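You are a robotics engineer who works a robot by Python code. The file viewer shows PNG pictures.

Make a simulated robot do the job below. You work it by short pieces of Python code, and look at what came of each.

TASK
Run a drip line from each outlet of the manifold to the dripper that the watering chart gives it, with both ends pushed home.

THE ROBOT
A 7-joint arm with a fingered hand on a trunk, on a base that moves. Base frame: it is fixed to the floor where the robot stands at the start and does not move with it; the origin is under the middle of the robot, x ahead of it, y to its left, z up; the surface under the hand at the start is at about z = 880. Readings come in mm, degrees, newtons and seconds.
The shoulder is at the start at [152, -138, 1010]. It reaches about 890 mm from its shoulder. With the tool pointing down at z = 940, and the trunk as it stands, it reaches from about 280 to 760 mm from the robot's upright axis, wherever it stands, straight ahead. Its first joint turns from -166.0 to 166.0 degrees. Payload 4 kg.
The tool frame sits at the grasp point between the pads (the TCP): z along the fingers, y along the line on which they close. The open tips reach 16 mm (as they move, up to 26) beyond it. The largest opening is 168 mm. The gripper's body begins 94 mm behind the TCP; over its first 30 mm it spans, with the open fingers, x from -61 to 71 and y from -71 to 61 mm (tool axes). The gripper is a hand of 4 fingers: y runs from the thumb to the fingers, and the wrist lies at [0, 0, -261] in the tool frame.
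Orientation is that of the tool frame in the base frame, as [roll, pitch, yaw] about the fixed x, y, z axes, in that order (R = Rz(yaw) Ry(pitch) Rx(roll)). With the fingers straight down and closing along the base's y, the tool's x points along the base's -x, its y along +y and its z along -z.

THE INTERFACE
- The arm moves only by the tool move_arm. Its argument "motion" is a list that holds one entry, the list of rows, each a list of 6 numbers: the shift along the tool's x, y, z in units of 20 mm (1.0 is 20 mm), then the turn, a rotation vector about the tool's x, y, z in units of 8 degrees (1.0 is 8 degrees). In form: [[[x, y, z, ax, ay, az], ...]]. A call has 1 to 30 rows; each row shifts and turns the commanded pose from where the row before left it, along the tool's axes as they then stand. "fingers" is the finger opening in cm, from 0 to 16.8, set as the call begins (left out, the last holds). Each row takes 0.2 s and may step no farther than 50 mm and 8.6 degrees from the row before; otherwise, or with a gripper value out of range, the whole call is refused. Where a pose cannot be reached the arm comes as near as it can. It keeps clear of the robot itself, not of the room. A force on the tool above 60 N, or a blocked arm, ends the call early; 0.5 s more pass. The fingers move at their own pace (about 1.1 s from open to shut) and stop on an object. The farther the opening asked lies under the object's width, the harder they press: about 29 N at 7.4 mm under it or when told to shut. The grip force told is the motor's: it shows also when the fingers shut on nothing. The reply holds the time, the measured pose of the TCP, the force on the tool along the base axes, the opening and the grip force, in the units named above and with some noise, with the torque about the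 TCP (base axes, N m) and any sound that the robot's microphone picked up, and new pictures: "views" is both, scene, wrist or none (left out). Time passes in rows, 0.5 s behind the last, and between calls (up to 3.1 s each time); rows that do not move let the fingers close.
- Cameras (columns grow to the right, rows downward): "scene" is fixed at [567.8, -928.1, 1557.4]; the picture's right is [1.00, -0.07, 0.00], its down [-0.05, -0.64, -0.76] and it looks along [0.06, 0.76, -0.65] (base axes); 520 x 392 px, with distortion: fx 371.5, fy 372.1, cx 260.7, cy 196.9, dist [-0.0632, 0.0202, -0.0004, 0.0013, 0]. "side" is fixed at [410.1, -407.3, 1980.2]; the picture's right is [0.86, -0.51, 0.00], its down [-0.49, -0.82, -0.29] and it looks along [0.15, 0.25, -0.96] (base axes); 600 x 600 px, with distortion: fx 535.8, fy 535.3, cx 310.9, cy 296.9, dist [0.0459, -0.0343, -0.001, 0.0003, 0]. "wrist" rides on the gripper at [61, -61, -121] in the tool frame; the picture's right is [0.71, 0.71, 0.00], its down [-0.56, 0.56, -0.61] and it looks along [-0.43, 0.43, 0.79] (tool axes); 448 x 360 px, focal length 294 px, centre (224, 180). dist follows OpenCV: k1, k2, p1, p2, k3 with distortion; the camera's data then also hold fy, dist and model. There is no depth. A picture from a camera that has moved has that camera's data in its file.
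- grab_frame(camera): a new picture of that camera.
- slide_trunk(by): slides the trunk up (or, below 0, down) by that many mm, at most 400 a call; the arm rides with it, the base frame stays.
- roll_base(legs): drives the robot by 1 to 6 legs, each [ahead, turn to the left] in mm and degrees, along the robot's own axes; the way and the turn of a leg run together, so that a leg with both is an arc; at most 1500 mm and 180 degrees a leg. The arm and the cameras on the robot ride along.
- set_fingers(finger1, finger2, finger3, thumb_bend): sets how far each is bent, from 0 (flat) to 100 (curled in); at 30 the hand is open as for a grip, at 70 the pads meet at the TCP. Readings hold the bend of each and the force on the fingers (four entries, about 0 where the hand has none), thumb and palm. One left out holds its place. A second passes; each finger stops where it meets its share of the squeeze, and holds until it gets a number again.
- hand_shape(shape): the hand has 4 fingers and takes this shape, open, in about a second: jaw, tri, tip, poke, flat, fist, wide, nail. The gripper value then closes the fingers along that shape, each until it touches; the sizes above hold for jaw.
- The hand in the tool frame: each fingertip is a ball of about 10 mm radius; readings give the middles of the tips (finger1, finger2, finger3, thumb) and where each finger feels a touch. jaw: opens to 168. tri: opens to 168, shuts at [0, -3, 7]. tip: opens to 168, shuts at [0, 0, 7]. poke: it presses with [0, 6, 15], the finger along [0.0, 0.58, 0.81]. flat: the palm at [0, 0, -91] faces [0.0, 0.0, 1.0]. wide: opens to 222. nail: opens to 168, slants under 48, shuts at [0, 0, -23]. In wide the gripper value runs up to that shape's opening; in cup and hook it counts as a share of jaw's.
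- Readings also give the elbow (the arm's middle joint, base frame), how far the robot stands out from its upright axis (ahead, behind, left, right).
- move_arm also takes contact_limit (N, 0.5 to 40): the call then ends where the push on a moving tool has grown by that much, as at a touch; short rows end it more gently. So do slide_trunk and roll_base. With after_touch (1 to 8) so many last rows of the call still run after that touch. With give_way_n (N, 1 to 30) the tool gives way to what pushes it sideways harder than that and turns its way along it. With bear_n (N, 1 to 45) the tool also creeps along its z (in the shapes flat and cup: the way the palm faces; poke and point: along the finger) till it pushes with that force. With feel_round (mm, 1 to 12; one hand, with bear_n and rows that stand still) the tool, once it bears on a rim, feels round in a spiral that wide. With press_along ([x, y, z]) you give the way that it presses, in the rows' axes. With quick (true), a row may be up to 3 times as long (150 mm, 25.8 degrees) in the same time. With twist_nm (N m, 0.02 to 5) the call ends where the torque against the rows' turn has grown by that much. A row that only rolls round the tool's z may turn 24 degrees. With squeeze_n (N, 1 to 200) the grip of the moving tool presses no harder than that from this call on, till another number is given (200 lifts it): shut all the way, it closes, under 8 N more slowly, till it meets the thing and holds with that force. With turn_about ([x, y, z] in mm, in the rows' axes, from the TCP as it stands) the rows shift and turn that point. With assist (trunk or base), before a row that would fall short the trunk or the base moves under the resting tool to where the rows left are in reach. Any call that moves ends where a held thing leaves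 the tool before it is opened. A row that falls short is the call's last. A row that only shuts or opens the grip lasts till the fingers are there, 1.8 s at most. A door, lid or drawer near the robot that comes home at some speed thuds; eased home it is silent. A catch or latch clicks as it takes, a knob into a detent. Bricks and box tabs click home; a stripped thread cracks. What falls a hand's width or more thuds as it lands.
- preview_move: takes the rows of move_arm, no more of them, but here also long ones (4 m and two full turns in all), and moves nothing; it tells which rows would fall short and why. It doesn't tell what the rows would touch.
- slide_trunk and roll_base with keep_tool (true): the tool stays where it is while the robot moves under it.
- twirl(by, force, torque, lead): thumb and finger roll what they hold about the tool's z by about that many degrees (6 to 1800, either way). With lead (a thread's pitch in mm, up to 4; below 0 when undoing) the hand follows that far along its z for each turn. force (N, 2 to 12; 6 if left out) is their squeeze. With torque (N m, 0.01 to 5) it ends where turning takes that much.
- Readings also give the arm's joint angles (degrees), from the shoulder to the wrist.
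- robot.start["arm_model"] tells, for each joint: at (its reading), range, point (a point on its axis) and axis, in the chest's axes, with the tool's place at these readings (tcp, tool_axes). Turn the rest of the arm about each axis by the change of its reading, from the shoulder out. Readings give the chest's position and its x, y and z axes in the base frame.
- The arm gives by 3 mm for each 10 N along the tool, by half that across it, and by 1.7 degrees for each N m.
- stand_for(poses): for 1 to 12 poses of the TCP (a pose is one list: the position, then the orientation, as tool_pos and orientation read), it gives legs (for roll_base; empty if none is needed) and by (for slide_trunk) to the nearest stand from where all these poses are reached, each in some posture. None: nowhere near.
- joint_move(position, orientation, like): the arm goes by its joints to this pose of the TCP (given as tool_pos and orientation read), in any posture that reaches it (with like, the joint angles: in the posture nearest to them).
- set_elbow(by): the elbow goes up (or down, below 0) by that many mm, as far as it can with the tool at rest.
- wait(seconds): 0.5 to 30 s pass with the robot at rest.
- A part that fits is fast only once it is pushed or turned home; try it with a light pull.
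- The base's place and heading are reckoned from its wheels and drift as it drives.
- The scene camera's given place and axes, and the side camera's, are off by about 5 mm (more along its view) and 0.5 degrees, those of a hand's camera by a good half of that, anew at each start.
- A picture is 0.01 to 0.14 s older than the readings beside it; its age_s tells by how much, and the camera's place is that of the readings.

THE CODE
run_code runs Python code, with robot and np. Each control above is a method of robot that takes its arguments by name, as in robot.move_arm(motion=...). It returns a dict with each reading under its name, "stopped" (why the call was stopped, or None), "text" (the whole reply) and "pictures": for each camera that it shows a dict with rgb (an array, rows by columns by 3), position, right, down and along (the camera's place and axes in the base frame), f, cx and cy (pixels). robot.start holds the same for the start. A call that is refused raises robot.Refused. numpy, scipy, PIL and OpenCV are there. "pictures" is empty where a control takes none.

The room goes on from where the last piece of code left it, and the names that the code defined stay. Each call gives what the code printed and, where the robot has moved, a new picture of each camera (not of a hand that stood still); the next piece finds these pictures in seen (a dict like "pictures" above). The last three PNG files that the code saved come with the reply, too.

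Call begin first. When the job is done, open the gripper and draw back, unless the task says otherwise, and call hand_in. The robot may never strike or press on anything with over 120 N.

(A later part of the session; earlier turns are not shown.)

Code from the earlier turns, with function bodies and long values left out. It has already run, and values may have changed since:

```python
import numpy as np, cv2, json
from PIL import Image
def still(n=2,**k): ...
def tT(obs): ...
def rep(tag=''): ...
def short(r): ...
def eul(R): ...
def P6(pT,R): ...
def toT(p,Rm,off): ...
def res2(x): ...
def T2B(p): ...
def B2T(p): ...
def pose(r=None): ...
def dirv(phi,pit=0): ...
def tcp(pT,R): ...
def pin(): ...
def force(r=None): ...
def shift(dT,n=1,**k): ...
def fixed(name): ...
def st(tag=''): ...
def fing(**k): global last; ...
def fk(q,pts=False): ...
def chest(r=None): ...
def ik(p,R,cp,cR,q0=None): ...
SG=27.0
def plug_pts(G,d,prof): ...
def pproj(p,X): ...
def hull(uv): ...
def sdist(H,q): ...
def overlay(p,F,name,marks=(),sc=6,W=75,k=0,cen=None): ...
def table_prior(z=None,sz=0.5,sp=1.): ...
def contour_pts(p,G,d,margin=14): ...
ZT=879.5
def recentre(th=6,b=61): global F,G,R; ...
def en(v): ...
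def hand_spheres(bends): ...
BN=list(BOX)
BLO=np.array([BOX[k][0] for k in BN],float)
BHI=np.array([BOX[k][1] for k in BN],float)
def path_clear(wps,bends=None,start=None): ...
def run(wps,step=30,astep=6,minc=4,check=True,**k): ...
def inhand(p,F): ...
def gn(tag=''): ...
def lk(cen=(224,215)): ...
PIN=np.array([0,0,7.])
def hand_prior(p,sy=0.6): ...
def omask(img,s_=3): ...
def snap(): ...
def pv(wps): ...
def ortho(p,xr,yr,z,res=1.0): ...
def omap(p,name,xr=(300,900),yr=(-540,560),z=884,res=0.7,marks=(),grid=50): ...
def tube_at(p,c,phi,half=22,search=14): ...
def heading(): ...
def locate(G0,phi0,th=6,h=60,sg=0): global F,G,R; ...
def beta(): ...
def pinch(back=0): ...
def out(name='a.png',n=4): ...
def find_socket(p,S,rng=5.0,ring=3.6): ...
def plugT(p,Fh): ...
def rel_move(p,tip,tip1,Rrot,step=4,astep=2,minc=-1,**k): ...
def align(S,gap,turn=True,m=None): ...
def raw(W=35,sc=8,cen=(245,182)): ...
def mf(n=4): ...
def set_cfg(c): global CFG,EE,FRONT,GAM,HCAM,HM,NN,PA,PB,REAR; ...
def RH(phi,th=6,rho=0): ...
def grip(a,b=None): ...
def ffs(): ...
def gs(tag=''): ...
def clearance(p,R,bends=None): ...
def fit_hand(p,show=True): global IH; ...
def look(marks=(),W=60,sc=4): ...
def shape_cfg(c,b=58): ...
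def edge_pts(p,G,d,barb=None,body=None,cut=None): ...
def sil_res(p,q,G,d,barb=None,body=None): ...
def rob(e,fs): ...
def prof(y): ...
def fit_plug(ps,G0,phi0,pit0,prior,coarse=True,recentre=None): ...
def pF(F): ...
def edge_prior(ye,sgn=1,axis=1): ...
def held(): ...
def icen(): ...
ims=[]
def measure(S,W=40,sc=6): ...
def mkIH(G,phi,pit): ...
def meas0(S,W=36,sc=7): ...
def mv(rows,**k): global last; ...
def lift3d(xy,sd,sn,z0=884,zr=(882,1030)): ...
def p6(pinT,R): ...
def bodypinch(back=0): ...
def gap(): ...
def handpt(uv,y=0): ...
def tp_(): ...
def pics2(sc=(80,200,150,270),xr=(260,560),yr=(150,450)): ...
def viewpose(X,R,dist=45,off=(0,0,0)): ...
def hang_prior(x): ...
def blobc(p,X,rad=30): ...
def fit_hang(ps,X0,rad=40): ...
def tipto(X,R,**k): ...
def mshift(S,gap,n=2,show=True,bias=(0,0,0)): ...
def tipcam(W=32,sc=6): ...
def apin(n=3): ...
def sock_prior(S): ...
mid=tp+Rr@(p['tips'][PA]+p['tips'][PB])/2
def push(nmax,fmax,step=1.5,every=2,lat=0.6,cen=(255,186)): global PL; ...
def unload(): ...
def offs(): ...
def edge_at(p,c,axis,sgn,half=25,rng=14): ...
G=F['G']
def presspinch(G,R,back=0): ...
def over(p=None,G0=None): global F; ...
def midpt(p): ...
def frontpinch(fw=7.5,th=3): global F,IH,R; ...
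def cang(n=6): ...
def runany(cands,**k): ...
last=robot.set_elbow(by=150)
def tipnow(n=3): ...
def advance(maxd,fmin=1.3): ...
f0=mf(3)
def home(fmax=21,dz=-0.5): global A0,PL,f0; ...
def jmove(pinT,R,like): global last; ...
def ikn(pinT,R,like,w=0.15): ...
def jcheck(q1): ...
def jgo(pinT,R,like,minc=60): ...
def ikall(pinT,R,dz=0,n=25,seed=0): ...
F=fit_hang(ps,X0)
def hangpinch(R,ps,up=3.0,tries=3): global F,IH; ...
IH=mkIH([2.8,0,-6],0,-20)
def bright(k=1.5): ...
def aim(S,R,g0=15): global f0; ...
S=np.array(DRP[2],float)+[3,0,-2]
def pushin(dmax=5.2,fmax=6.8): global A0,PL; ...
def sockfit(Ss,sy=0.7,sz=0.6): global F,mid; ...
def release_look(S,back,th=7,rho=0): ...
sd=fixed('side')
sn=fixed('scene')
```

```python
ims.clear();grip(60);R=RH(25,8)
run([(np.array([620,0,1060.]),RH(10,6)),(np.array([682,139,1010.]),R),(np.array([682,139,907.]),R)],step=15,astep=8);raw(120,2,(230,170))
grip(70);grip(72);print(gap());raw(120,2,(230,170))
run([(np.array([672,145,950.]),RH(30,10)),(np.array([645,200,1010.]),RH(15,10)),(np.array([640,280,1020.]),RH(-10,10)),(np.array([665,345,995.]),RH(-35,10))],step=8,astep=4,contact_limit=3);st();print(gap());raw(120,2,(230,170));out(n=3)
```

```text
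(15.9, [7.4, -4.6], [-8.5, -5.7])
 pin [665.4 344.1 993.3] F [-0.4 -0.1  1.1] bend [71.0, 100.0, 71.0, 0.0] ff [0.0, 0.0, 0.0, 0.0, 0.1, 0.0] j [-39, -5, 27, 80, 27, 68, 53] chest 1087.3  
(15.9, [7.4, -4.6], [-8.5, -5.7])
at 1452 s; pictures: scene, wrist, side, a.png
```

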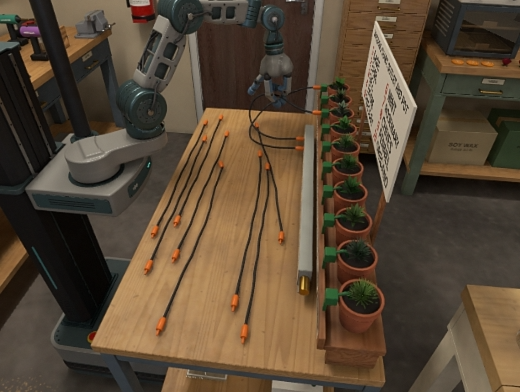

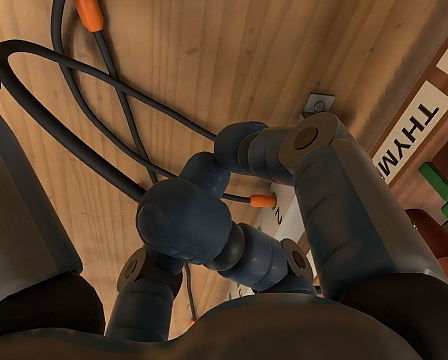

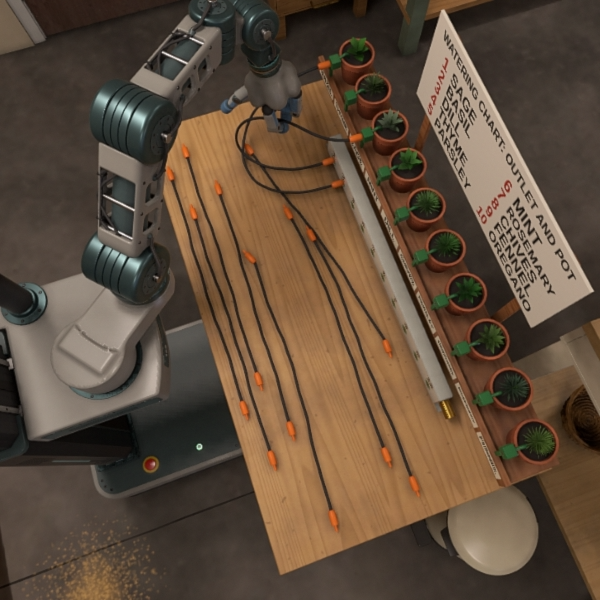

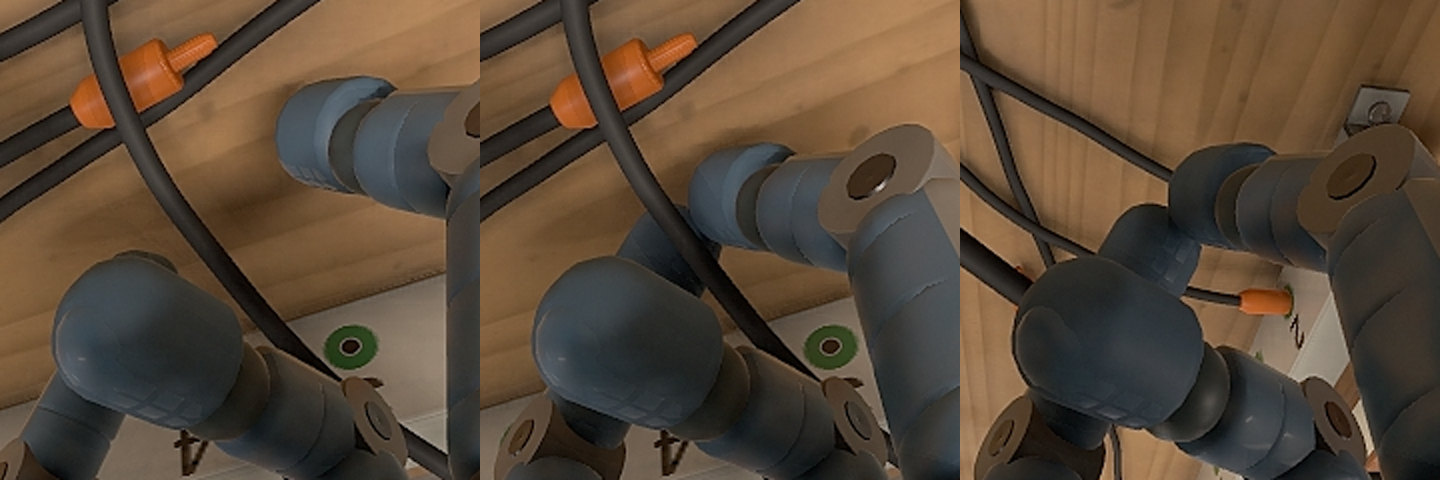

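```python
import inspect
names="last pose pin force mf apin st gs gap ffs cang offs RH tcp p6 run runany pv shift still mv fing grip clearance jgo jmove ikn ikall snap fixed omap pics2 lift3d tri ray pproj tube_at edge_at fit_plug table_prior edge_prior hang_prior fit_hang hangpinch locate presspinch over frontpinch midpt mkIH look tipto tipnow mshift advance aim pushin push sockfit release_look home unload raw tipcam ims out bright set_cfg shape_cfg".split()
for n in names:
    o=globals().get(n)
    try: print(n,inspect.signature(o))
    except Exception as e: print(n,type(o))
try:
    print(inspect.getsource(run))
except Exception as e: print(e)
omap(fixed('side'),'b.png')
```

```text
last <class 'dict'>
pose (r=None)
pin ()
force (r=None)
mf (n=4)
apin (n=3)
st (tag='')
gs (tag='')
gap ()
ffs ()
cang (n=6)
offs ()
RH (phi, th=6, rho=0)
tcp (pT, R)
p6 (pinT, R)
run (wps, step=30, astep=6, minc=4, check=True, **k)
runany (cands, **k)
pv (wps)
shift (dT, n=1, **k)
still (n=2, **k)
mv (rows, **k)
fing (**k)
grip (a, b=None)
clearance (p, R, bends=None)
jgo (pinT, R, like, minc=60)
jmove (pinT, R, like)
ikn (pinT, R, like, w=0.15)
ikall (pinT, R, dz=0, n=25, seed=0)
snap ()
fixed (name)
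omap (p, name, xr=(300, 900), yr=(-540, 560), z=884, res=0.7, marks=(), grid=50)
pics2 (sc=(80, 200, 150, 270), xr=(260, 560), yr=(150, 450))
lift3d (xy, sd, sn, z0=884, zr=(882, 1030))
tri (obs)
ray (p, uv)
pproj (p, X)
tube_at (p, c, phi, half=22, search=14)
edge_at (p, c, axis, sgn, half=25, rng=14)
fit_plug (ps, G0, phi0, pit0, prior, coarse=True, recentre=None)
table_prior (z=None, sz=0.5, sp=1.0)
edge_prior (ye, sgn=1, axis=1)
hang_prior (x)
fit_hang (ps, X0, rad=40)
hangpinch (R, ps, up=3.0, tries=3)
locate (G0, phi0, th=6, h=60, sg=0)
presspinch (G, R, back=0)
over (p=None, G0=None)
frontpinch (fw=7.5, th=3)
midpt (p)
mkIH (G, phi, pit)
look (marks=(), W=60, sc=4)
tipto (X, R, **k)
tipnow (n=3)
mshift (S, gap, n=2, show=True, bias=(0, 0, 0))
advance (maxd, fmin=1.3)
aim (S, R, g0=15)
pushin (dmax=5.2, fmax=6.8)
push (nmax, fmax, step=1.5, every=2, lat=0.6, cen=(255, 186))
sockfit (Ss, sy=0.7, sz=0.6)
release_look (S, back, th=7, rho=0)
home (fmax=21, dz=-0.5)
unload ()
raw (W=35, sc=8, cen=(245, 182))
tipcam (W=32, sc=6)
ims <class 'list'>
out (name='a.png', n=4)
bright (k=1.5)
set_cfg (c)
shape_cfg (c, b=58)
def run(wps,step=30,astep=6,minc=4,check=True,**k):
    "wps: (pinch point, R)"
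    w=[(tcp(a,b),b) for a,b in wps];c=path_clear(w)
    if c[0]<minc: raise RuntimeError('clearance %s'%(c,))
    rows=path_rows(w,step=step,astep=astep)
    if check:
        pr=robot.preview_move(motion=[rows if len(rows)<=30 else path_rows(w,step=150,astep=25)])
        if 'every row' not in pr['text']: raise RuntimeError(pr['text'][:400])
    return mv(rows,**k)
at 1452 s; pictures: b.png
```

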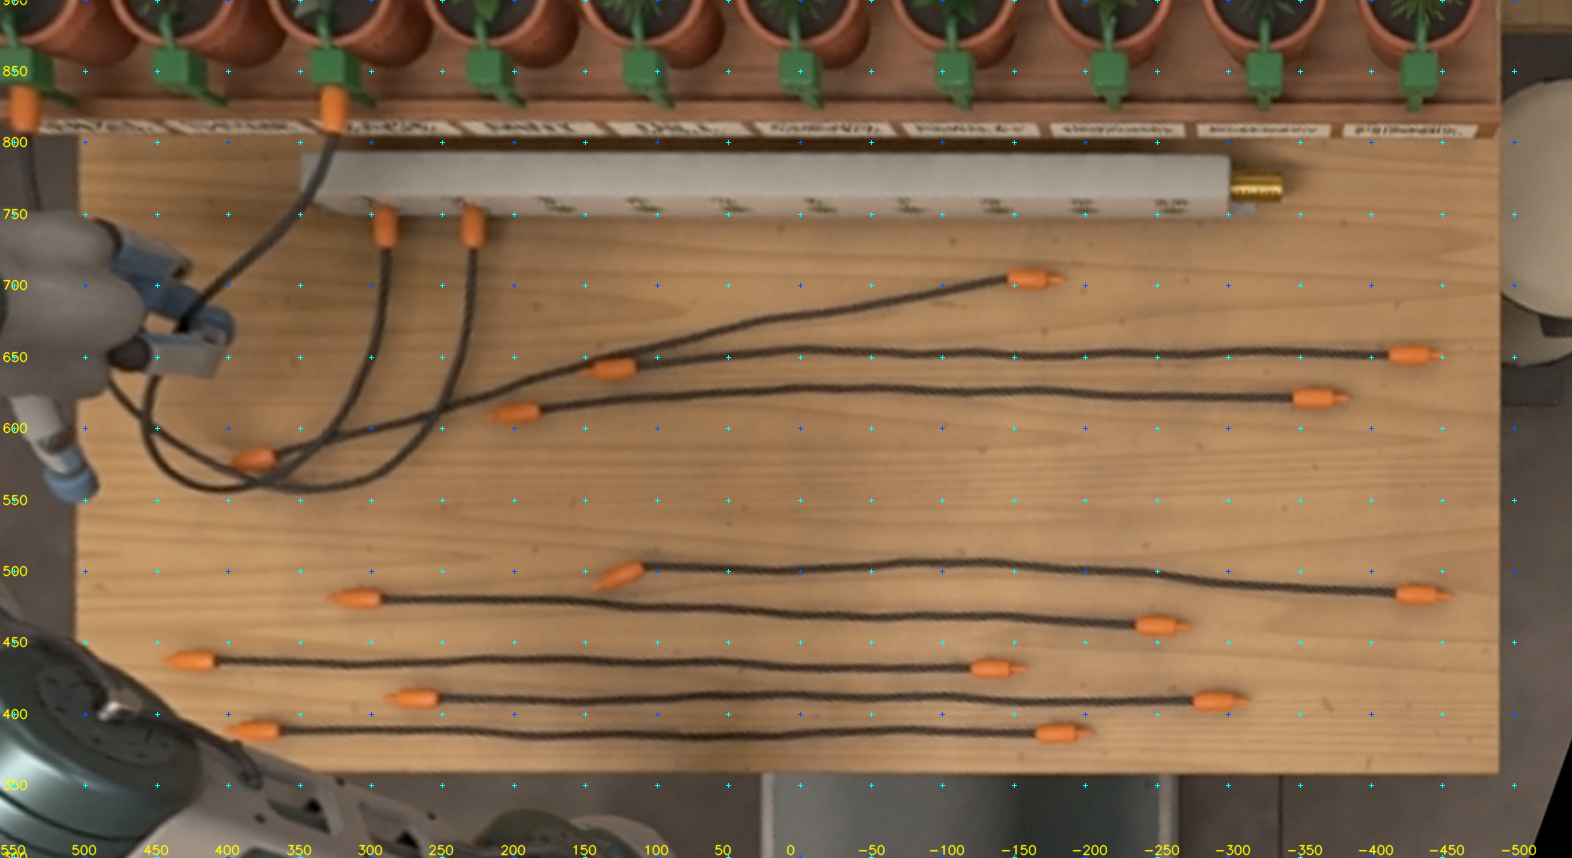

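```python
print(PIN,SG,BN,BLO,BHI)
ims.clear();raw(150,2,(224,180));out()
```

```text
[0. 0. 7.] 27.0 ['manifold', 'inlet', 'flange', 'rail', 'table', 'pots', 'chart', 'drp1', 'drp2', 'drp3', 'drp4', 'drp5', 'drp6', 'drp7', 'drp8', 'drp9', 'drp10'] [[ 753.7 -302.   870. ]
 [ 756.  -345.   870. ]
 [ 753.   318.   870. ]
 [ 790.  -478.   946. ]
 [ 361.  -490.   840. ]
 [ 820.  -462.   960. ]
 [ 903.  -250.  1080. ]
 [ 797.7  424.9  980.8]
 [ 797.7  330.   980.8]
 [ 797.7  235.   980.8]
 [ 797.7  140.1  980.8]
 [ 797.7   45.2  980.8]
 [ 797.7  -49.7  980.8]
 [ 797.7 -144.6  980.8]
 [ 797.7 -239.5  980.8]
 [ 797.7 -334.5  980.8]
 [ 797.7 -429.4  980.8]] [[ 787.   318.   937. ]
 [ 785.  -302.   922. ]
 [ 787.   340.   885. ]
 [ 915.   497.   984. ]
 [ 925.   510.   879.5]
 [ 905.   480.  1024. ]
 [ 925.   265.  1292. ]
 [ 847.7  446.9 1034.8]
 [ 847.7  352.  1034.8]
 [ 847.7  257.  1034.8]
 [ 847.7  162.1 1034.8]
 [ 847.7   67.2 1034.8]
 [ 847.7  -27.7 1034.8]
 [ 847.7 -122.6 1034.8]
 [ 847.7 -217.5 1034.8]
 [ 847.7 -312.5 1034.8]
 [ 847.7 -407.4 1034.8]]
at 1452 s; pictures: scene, wrist, side, a.png
```

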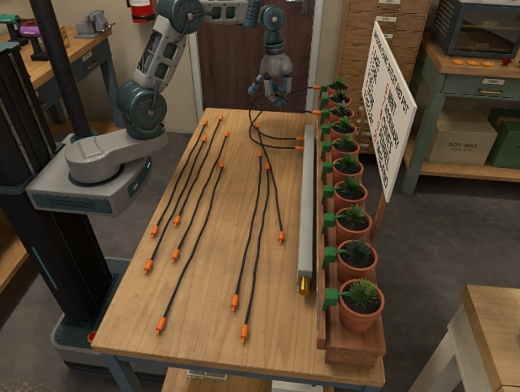

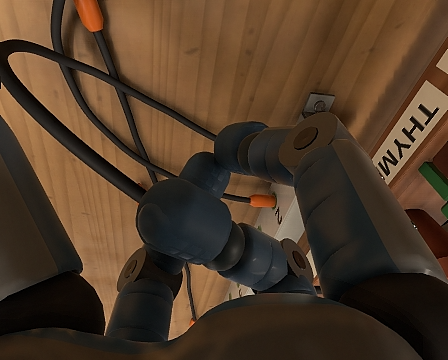

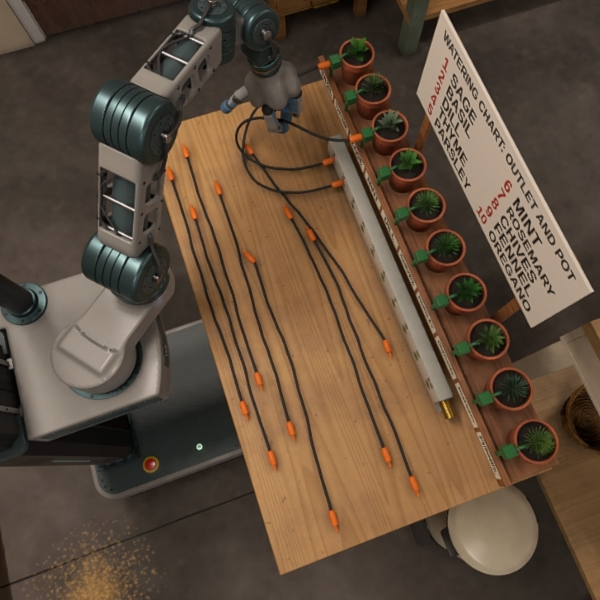

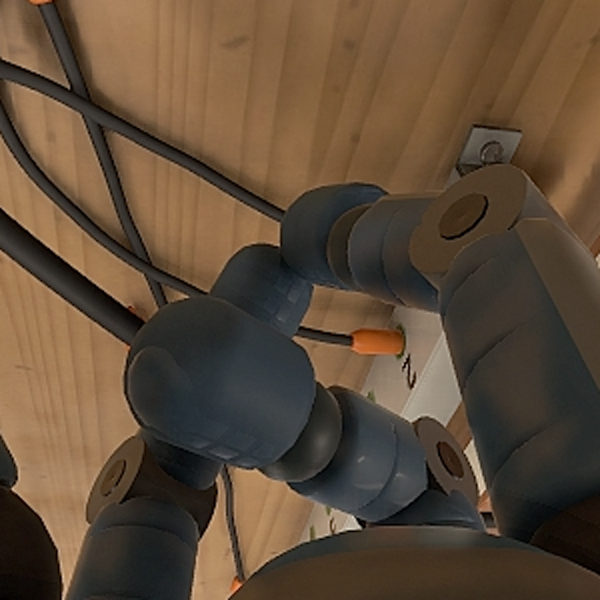

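```python
R=RH(-35,10)
run([(np.array([655,370,970.]),R)],step=8,contact_limit=3);st()
grip(60);robot.wait(seconds=1.0);ims.clear();raw(150,2,(224,180));out()
pics2(sc=(60,180,200,320),xr=(520,860),yr=(150,490));Image.fromarray(ims[-1]).save('c.png')
```

```text
pin [654.1 371.1 971.6] F [-0.1 -0.1  0.2] bend [71.0, 100.0, 71.0, 0.0] ff [0.0, 0.0, 0.0, 0.1, 0.0, 0.0] j [-40, -5, 30, 80, 24, 66, 58] chest 1087.3
at 1457 s; pictures: scene, wrist, side, a.png, c.png
```

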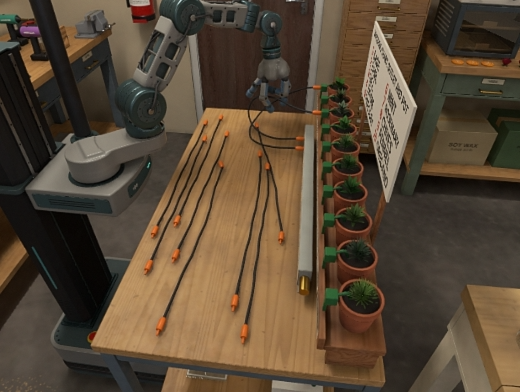

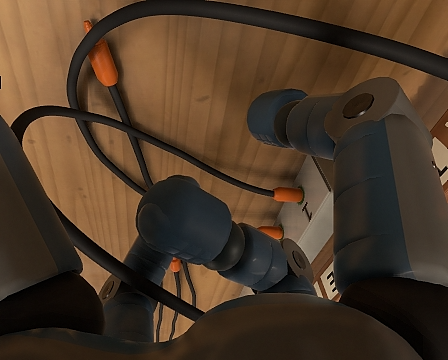

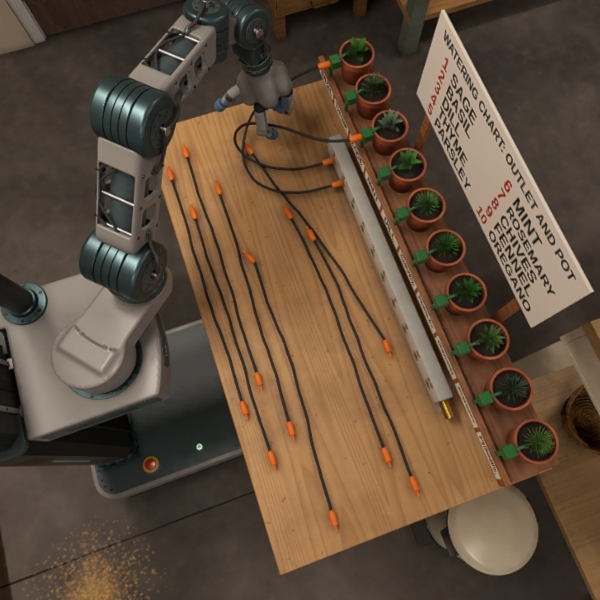

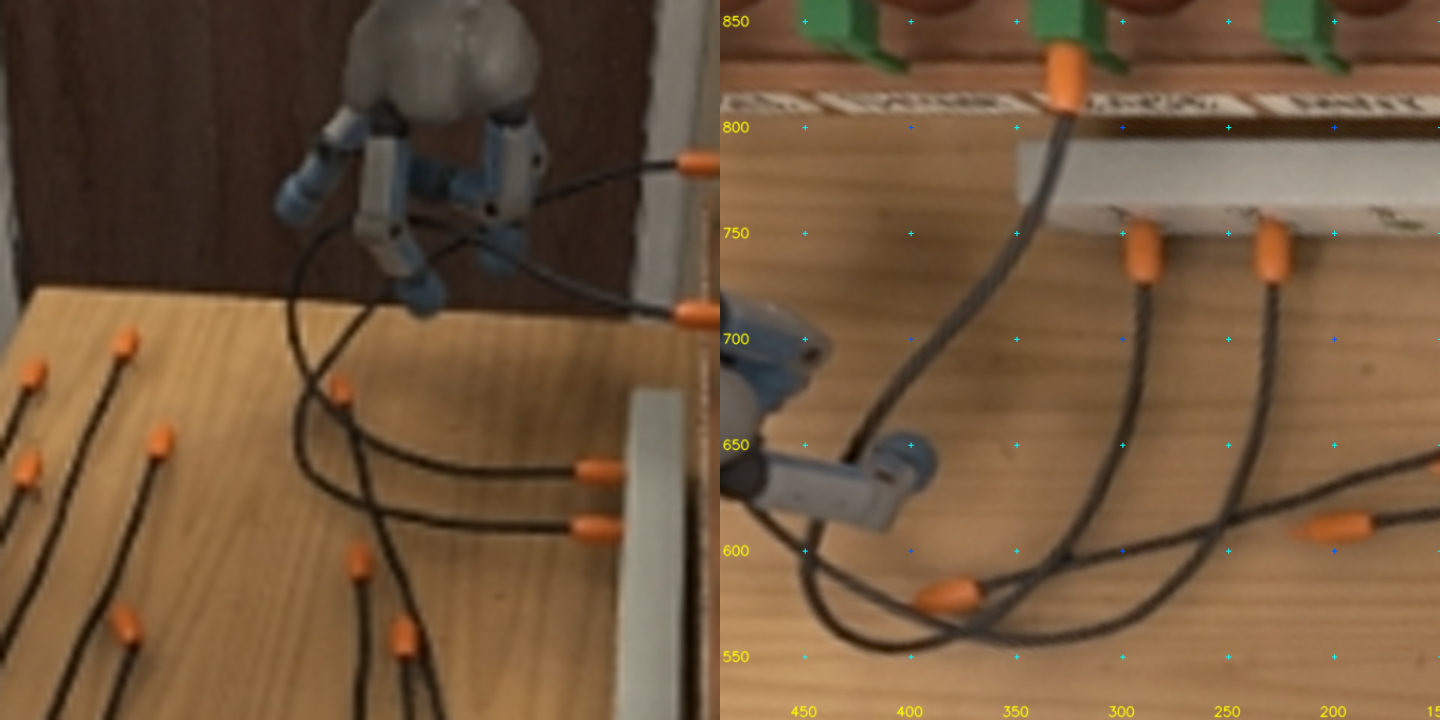

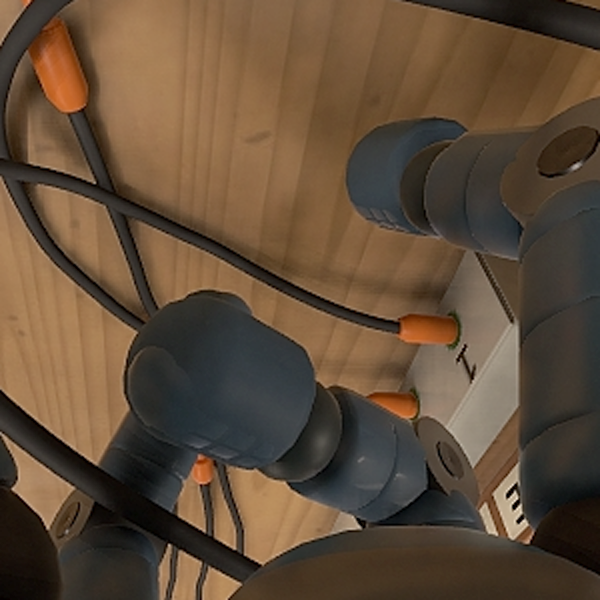

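```python
fing(finger3=40)
run([(np.array([650,360,1010.]),R),(np.array([640,350,1110.]),R)],step=10,contact_limit=3);st()
grip(60)
runany([[(np.array([560,100,1150.]),RH(-30,6)),(np.array([520,-330,1080.]),RH(-30,4))]],step=40);st()
omap(fixed('side'),'b.png');pics2(sc=(60,180,200,320),xr=(520,860),yr=(150,490));
```

```text
Traceback (most recent call last):
  File "code181", line 2, in <module>
    run([(np.array([650,360,1010.]),R),(np.array([640,350,1110.]),R)],step=10,contact_limit=3);st()
    ~~~^^^^^^^^^^^^^^^^^^^^^^^^^^^^^^^^^^^^^^^^^^^^^^^^^^^^^^^^^^^^^^^^^^^^^^^^^^^^^^^^^^^^^^^
  File "code33", line 46, in run
    if 'every row' not in pr['text']: raise RuntimeError(pr['text'][:400])
                                      ^^^^^^^^^^^^^^^^^^^^^^^^^^^^^^^^^^^^
RuntimeError: would fall short: row 10, 11, 12, 13, 14, 15, 16 (row 10: the arm can't take that pose from this posture; short by 7.0 mm and 0.0 degrees; another posture of the arm reaches the last pose; with assist the robot looks for a place from which the rows are in reach)
fingertips at the last pose, as now bent (base frame): [[717.0, 242.0, 1109.0], [672.0, 246.0, 1163.0], [644.0, 173.0, 1109.0], [607.0, 3
at 1458 s; pictures: scene, wrist, side
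```

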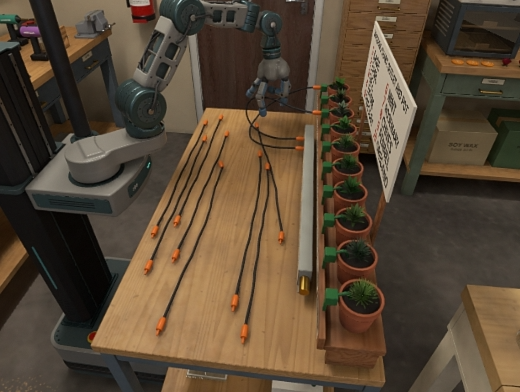

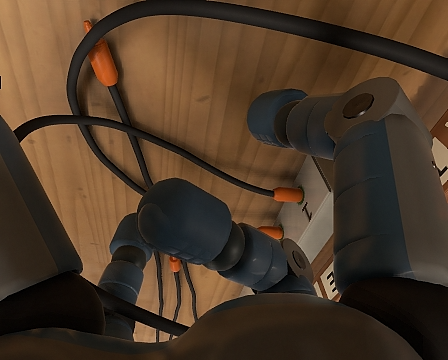

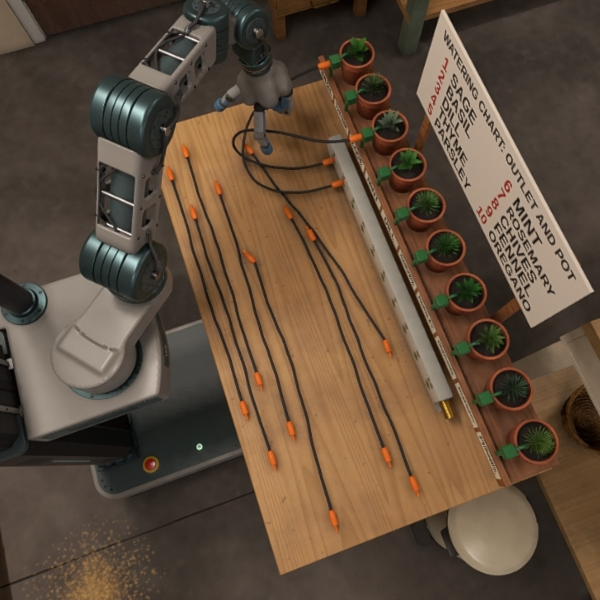

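```python
runany([[(np.array([650,355,1010.]),RH(-35,12)),(np.array([640,335,1080.]),RH(-35,t))] for t in (15,22,30)],step=10,contact_limit=3);st()
ims.clear();raw(150,2,(224,180));Image.fromarray(ims[-1]).save('c.png')
pics2(sc=(60,180,200,320),xr=(520,860),yr=(150,490));
```

```text
no: would fall short: row 12 (row 12: the arm can't take that pose from this posture; short by 10.0 mm and 0.0 deg
   no: would fall short: row 13 (row 13: joint 5 at its end (1 is at the shoulder); short by 4.0 mm and 0.0 degrees; 
 pin [ 641.   333.7 1078.6] F [-0.  -0.4 -0.2] bend [60.0, 100.0, 40.0, 0.0] ff [0.0, 0.0, 0.0, 0.1, 0.1, 0.0] j [-55, -1, 28, 70, 79, 59, 15] chest 1087.5
at 1463 s; pictures: scene, wrist, side, c.png, a.png
```

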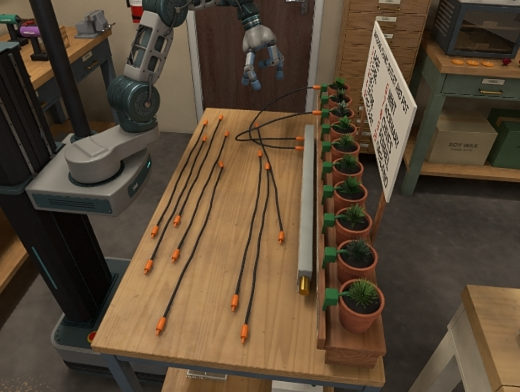

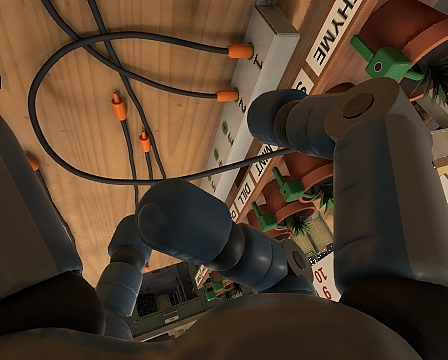

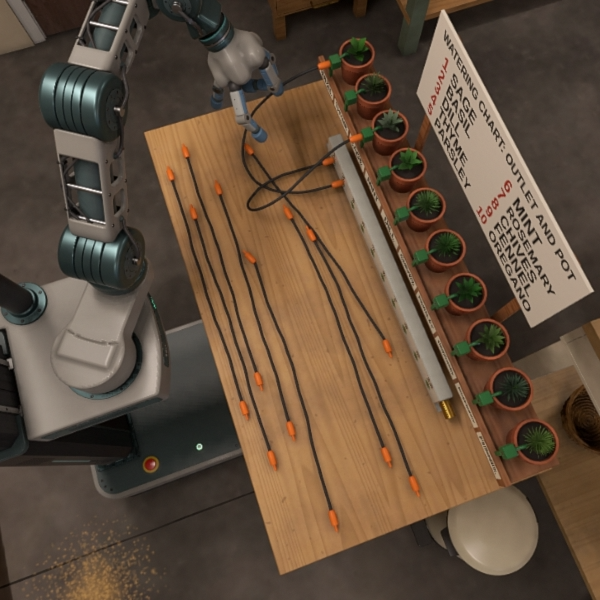

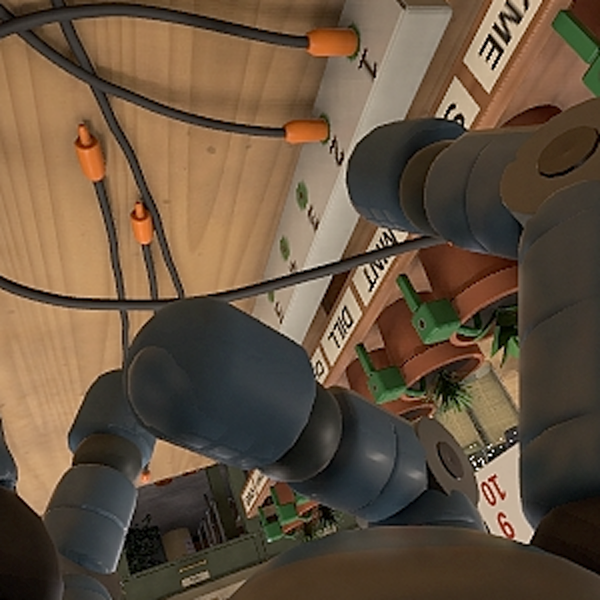

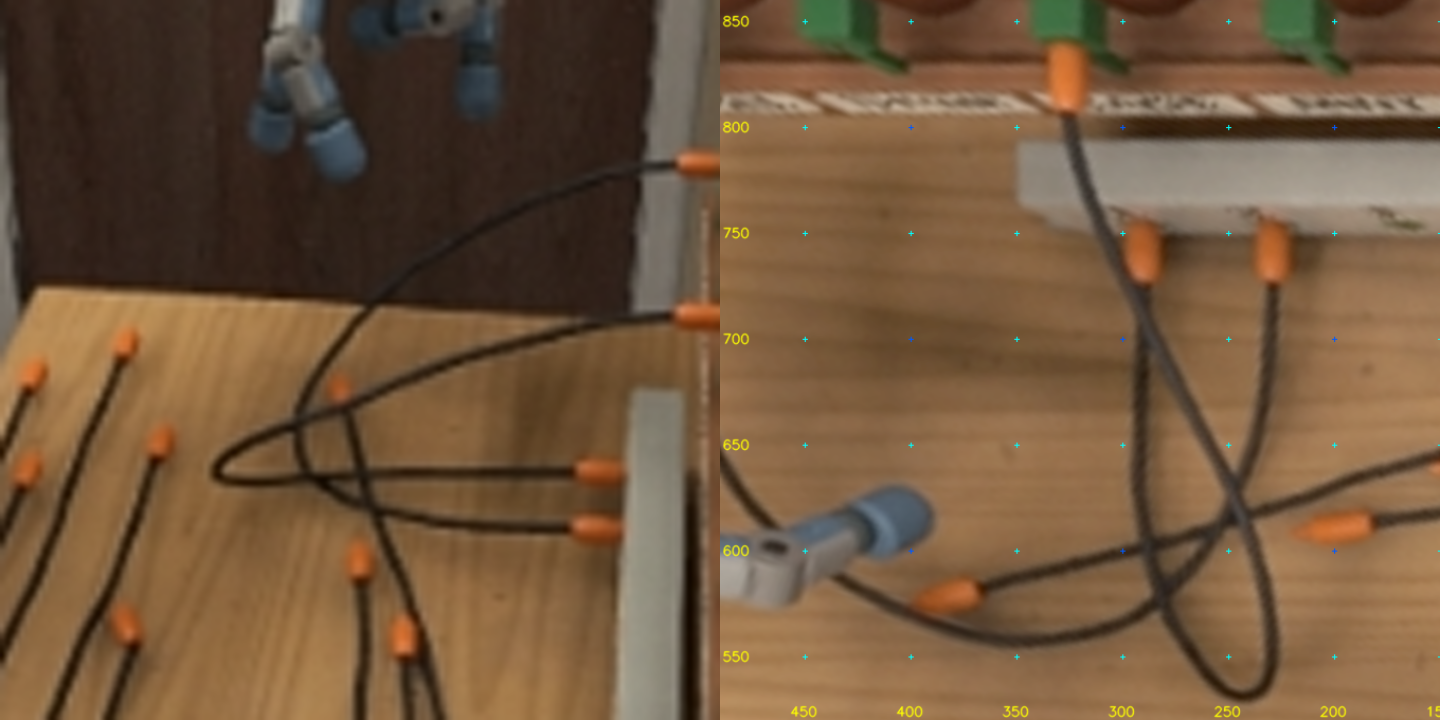

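```python
grip(60)
runany([[(np.array([580,100,1120.]),RH(-45,20)),(np.array([600,-300,1050.]),RH(-80,5)),(np.array([652,-429,990.]),RH(-90,0))]],step=40);st()
ims.clear();locate((655,-429),-90,th=0,h=55);st()
p=snap();print('edge',edge_at(p,[G[0],-492],1,-1));out()
```

```text
pin [ 650.2 -429.6  991.8] F [1.  0.3 0.5] bend [60.0, 100.0, 60.0, 0.0] ff [0.1, 0.0, 0.0, 0.0, 0.0, 0.2] j [27, 19, 42, 56, 0, 83, 44] chest 1087.5  
G [ 657.9 -428.6  885.3] phi -90.1 pit -0.2 rms 0.19 n 115
G [ 658.9 -427.7  886.7] phi -91.0 pit -0.6 rms 0.21 n 108
 pin [ 656.8 -427.8  907.9] F [-0.1  0.2 -0.2] bend [64.0, 100.0, 64.0, 0.0] ff [0.1, 0.1, 0.0, 0.1, 0.0, 0.1] j [25, 21, 46, 65, 0, 69, 44] chest 1087.5  
edge (-494.87, 21, 0.12485819621073233)
at 1473 s; pictures: scene, wrist, side, a.png
```

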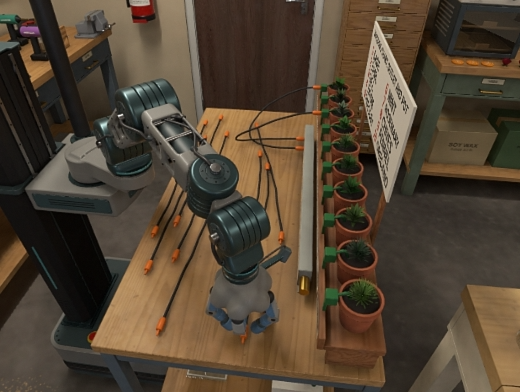

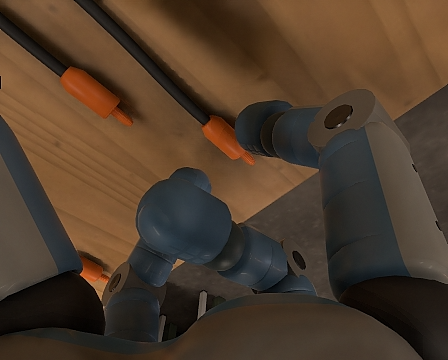

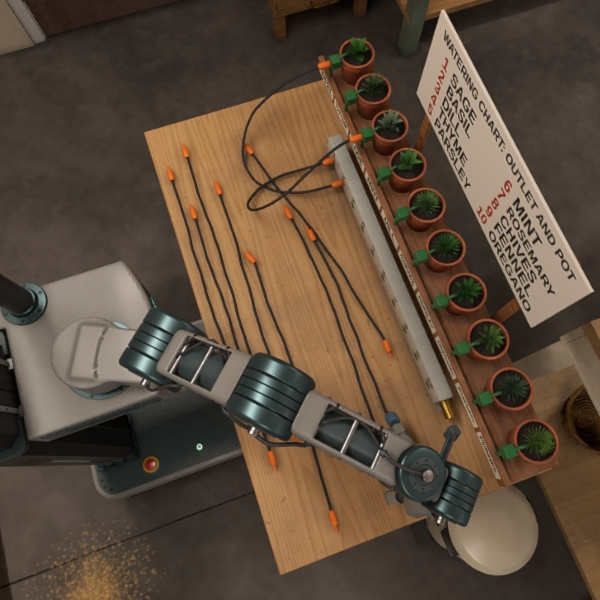

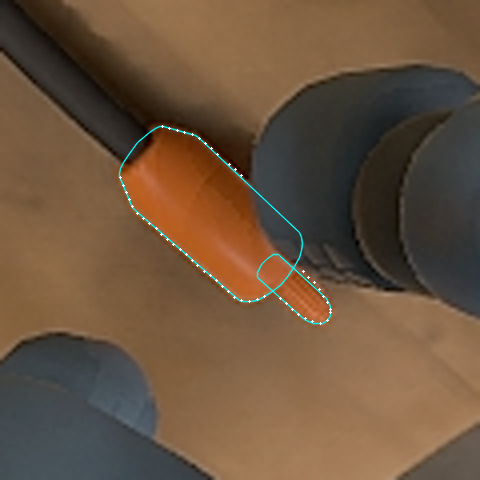

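```python
def slide_to_edge(ye,beyond=0,back=5,dx=0):
    global F
    presspinch(G,R,back)
    dy=ye-beyond-G[1];y0=pin()[1]
    shift([dx*0.8,dy+10,0],n=int(max(3,min(30,abs(dy)/7))));gs('slid')
    G1=G+[dx*0.8,dy+10,0]
    p=over(G0=G1)
    shift([0,ye-beyond-F['G'][1],0],n=4)
    p=over(G0=np.array([F['G'][0],ye-beyond,F['G'][2]]))
    print('edge',edge_at(p,[F['G'][0],ye],1,-1))
    grip(65);over()
ims.clear();slide_to_edge(-494.9,beyond=-0.5);out()
```

```text
held pin [ 657.  -423.6  892.2] F [-0.5 -0.2  1.7] b [68.0, 68.0] ff [4.6, 5.3] tips [12.5 -7. ] [-12.8  -8.2] gap 25.3 touch [[-0.2, 5.9, -10.5], [0.1, -6.5, -10.1]] 
slid pin [ 657.  -479.6  893.1] F [0.  0.5 2.7] b [69.0, 68.0] ff [4.4, 4.2] tips [10.8 -6.9] [-12.6  -7.9] gap 23.4 touch [[0.0, 4.8, -10.7], [-0.2, -6.1, -11.4]] 
G [ 656.9 -481.7  886.5] phi -91.5 pit 0.1 rms 0.17 n 67
G [ 657.7 -493.3  886.6] phi -90.9 pit -4.0 rms 0.18 n 63
edge None
G [ 659.  -493.6  886.7] phi -91.3 pit -1.1 rms 0.24 n 137
at 1486 s; pictures: scene, wrist, side, a.png
```

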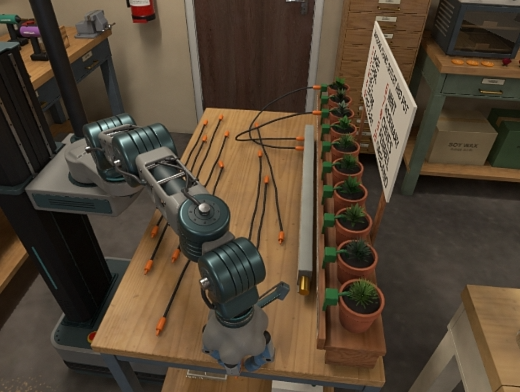

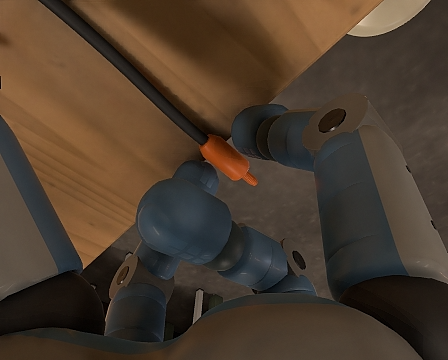

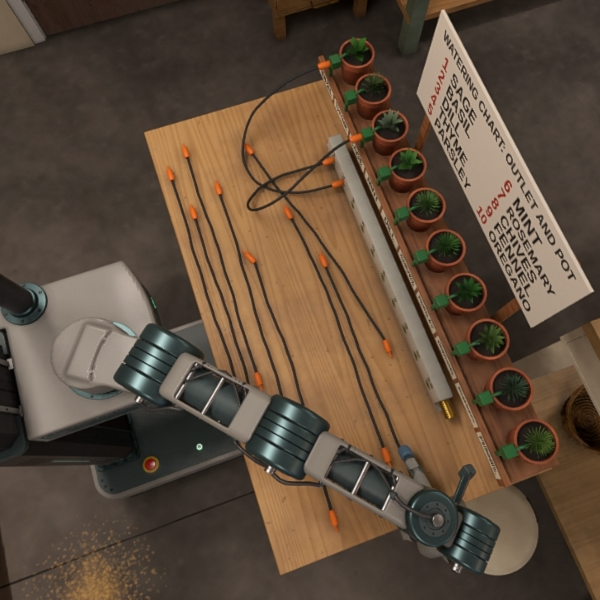

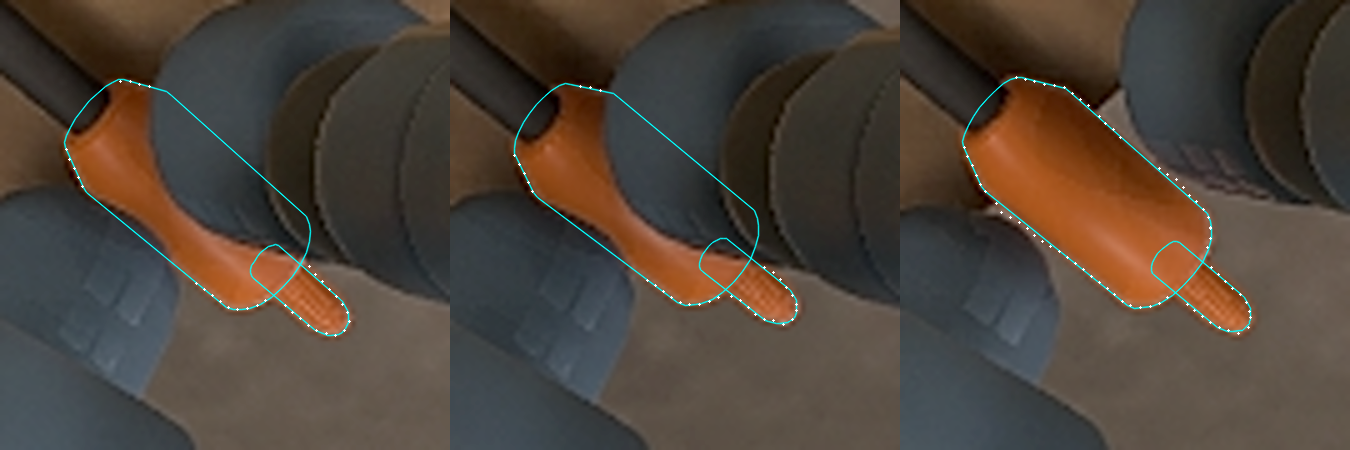

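```python
ims.clear()
grip(67);grip(69);gs('held');shift([0,-3.2,0],n=4);p=over(G0=F['G']+[0,-3,0]);grip(65);p=over();print('edge',edge_at(p,[F['G'][0]-45,-494],1,-1,half=15));out()
```

```text
held pin [ 658.7 -492.8  892.5] F [-0.2  0.1  1.3] b [68.0, 68.0] ff [5.0, 4.8] tips [12.9 -8.4] [-13.1  -7.9] gap 26.0 touch [[0.0, 7.4, -11.3], [-0.2, -6.7, -11.2]] 
G [ 657.5 -495.5  886.5] phi -91.0 pit -2.9 rms 0.18 n 80
G [ 657.1 -495.7  886.4] phi -90.8 pit -0.5 rms 0.20 n 132
edge None
at 1491 s; pictures: scene, wrist, side, a.png
```

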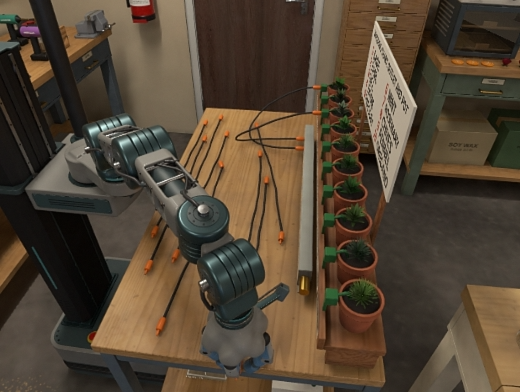

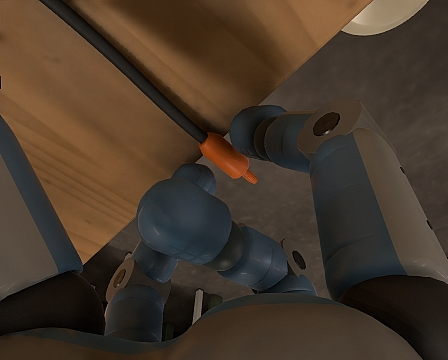

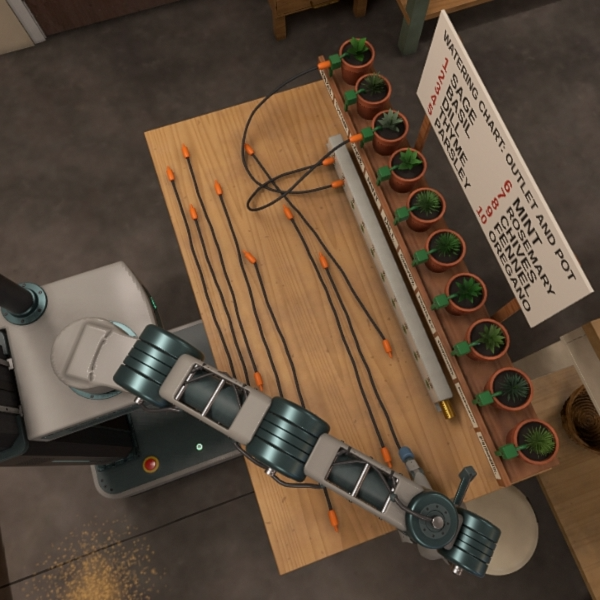

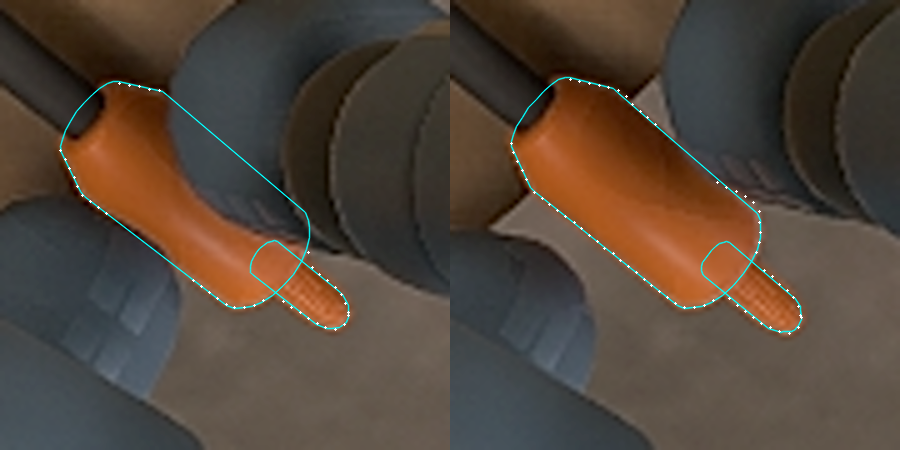

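```python
def frontpinch(fw=7.5,th=3,up=1.3,tries=3):
    global F,R,IH
    R=RH(F['phi'],th);d=dirv(F['phi']);T_=F['G']+F['d']*fw
    grip(65);run([(T_+[0,0,12],R)],step=6,check=False,minc=-30);p=over()
    T_=F['G']+F['d']*fw;T_[2]=min(T_[2],ZT+6.3)-0.3+up
    shift(T_-midpt(p),n=8,contact_limit=1.5)
    if last['stopped']: gs('touch');raise RuntimeError('touched on the way down')
    still(1,squeeze_n=200)
    for i in range(tries):
        grip(67);grip(100);gs('shut');c=cang(5);print('   contact [up,fwd]',c)
        if c is None: raise RuntimeError('no contact')
        if abs(c[0])<0.9 or i==tries-1: break
        grip(65);shift([0,0,c[0]])
    IH=mkIH([-fw,0,-6],0,-th)
ims.clear();frontpinch();look();out()
```

```text
G [ 657.  -496.5  886.6] phi -90.5 pit 0.0 rms 0.16 n 116
shut pin [ 659.5 -504.9  886.3] F [-0.1  0.1  0.1] b [69.0, 68.0] ff [10.0, 10.0] tips [11.9 -4.8] [-13.6  -6.8] gap 25.6 touch [[0.1, 5.9, -5.2], [0.1, -7.2, -5.6]] 
   contact [up,fwd] [0.4 0.4]
    hand: tip [19.4 -0.8 -5.4] yaw 0.1 pit -1.6 above tips 0.9 rms 0.18 n 88
at 1499 s; pictures: scene, wrist, side, a.png
```

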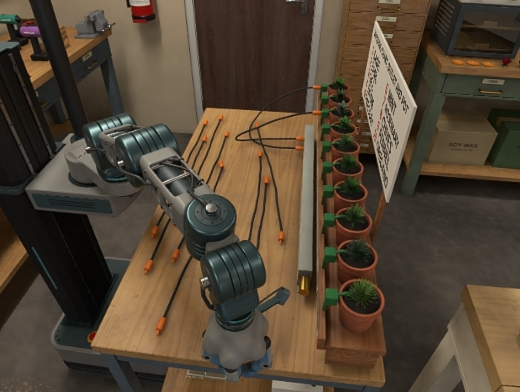

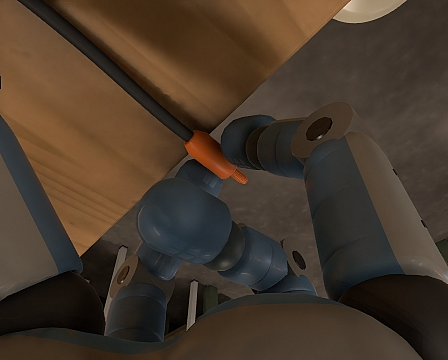

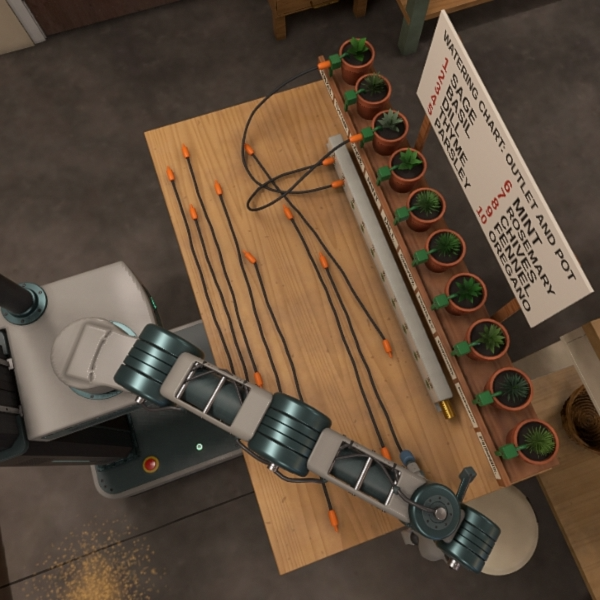

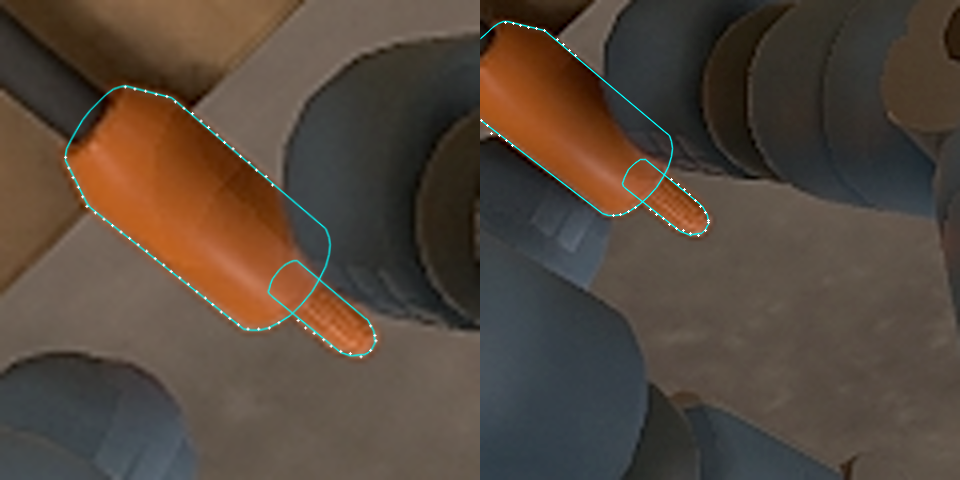

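```python
def A(*a): return np.array(a,float)
ims.clear();shift([0,-10,0],n=3);shift([0,0,15],n=3);gs();look()
runany([[(A(650,-490,1000),RH(-80,10)),(A(630,-300,1200),RH(-45,35))],[(A(645,-490,1000),RH(-80,14)),(A(620,-300,1200),RH(-45,42))]],step=25);gs();look()
runany([[(A(600,-60,1400),RH(-10,60)),(A(565,20,1500),RH(0,68))],[(A(590,-60,1400),RH(-10,65)),(A(555,20,1500),RH(0,72))]],step=25);gs();st();look();out()
```

```text
pin [ 657.4 -514.1  902.1] F [-0.2  0.2  0.2] b [69.0, 68.0] ff [9.9, 9.9] tips [11.9 -4.8] [-13.6  -6.8] gap 25.6 touch [[0.1, 6.0, -4.9], [0.4, -6.8, -5.5]] 
    hand: tip [19.3 -0.7 -5.2] yaw 0.1 pit -1.1 above tips 1.0 rms 0.17 n 93
 pin [ 630.2 -298.  1199.7] F [ 0.5 -0.2 -0.8] b [69.0, 68.0] ff [9.9, 9.9] tips [11.9 -4.8] [-13.6  -6.8] gap 25.6 touch [[-0.4, 5.9, -4.9], [0.4, -7.8, -6.1]] 
    hand: tip [19.7 -0.5 -4.4] yaw 0.6 pit 1.6 above tips 0.8 rms 0.21 n 70
 pin [ 564.4   18.8 1499.7] F [0.2 0.5 0.5] b [69.0, 68.0] ff [9.9, 9.9] tips [11.9 -4.8] [-13.9  -4.7] gap 25.8 touch [[0.0, 5.9, -5.0], [0.5, -7.1, -5.8]] 
 pin [ 564.4   18.8 1499.7] F [0.2 0.5 0.5] bend [69.0, 100.0, 68.0, 0.0] ff [9.9, 0.1, 9.9, 0.1, 0.0, 0.0] j [-7, 7, -33, 60, 1, 85, -1] chest 1087.4  
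    hand: tip [20.  -0.8 -4.9] yaw 0.5 pit 1.7 above tips -0.7 rms 0.26 n 63
at 1512 s; pictures: scene, wrist, side, a.png
```

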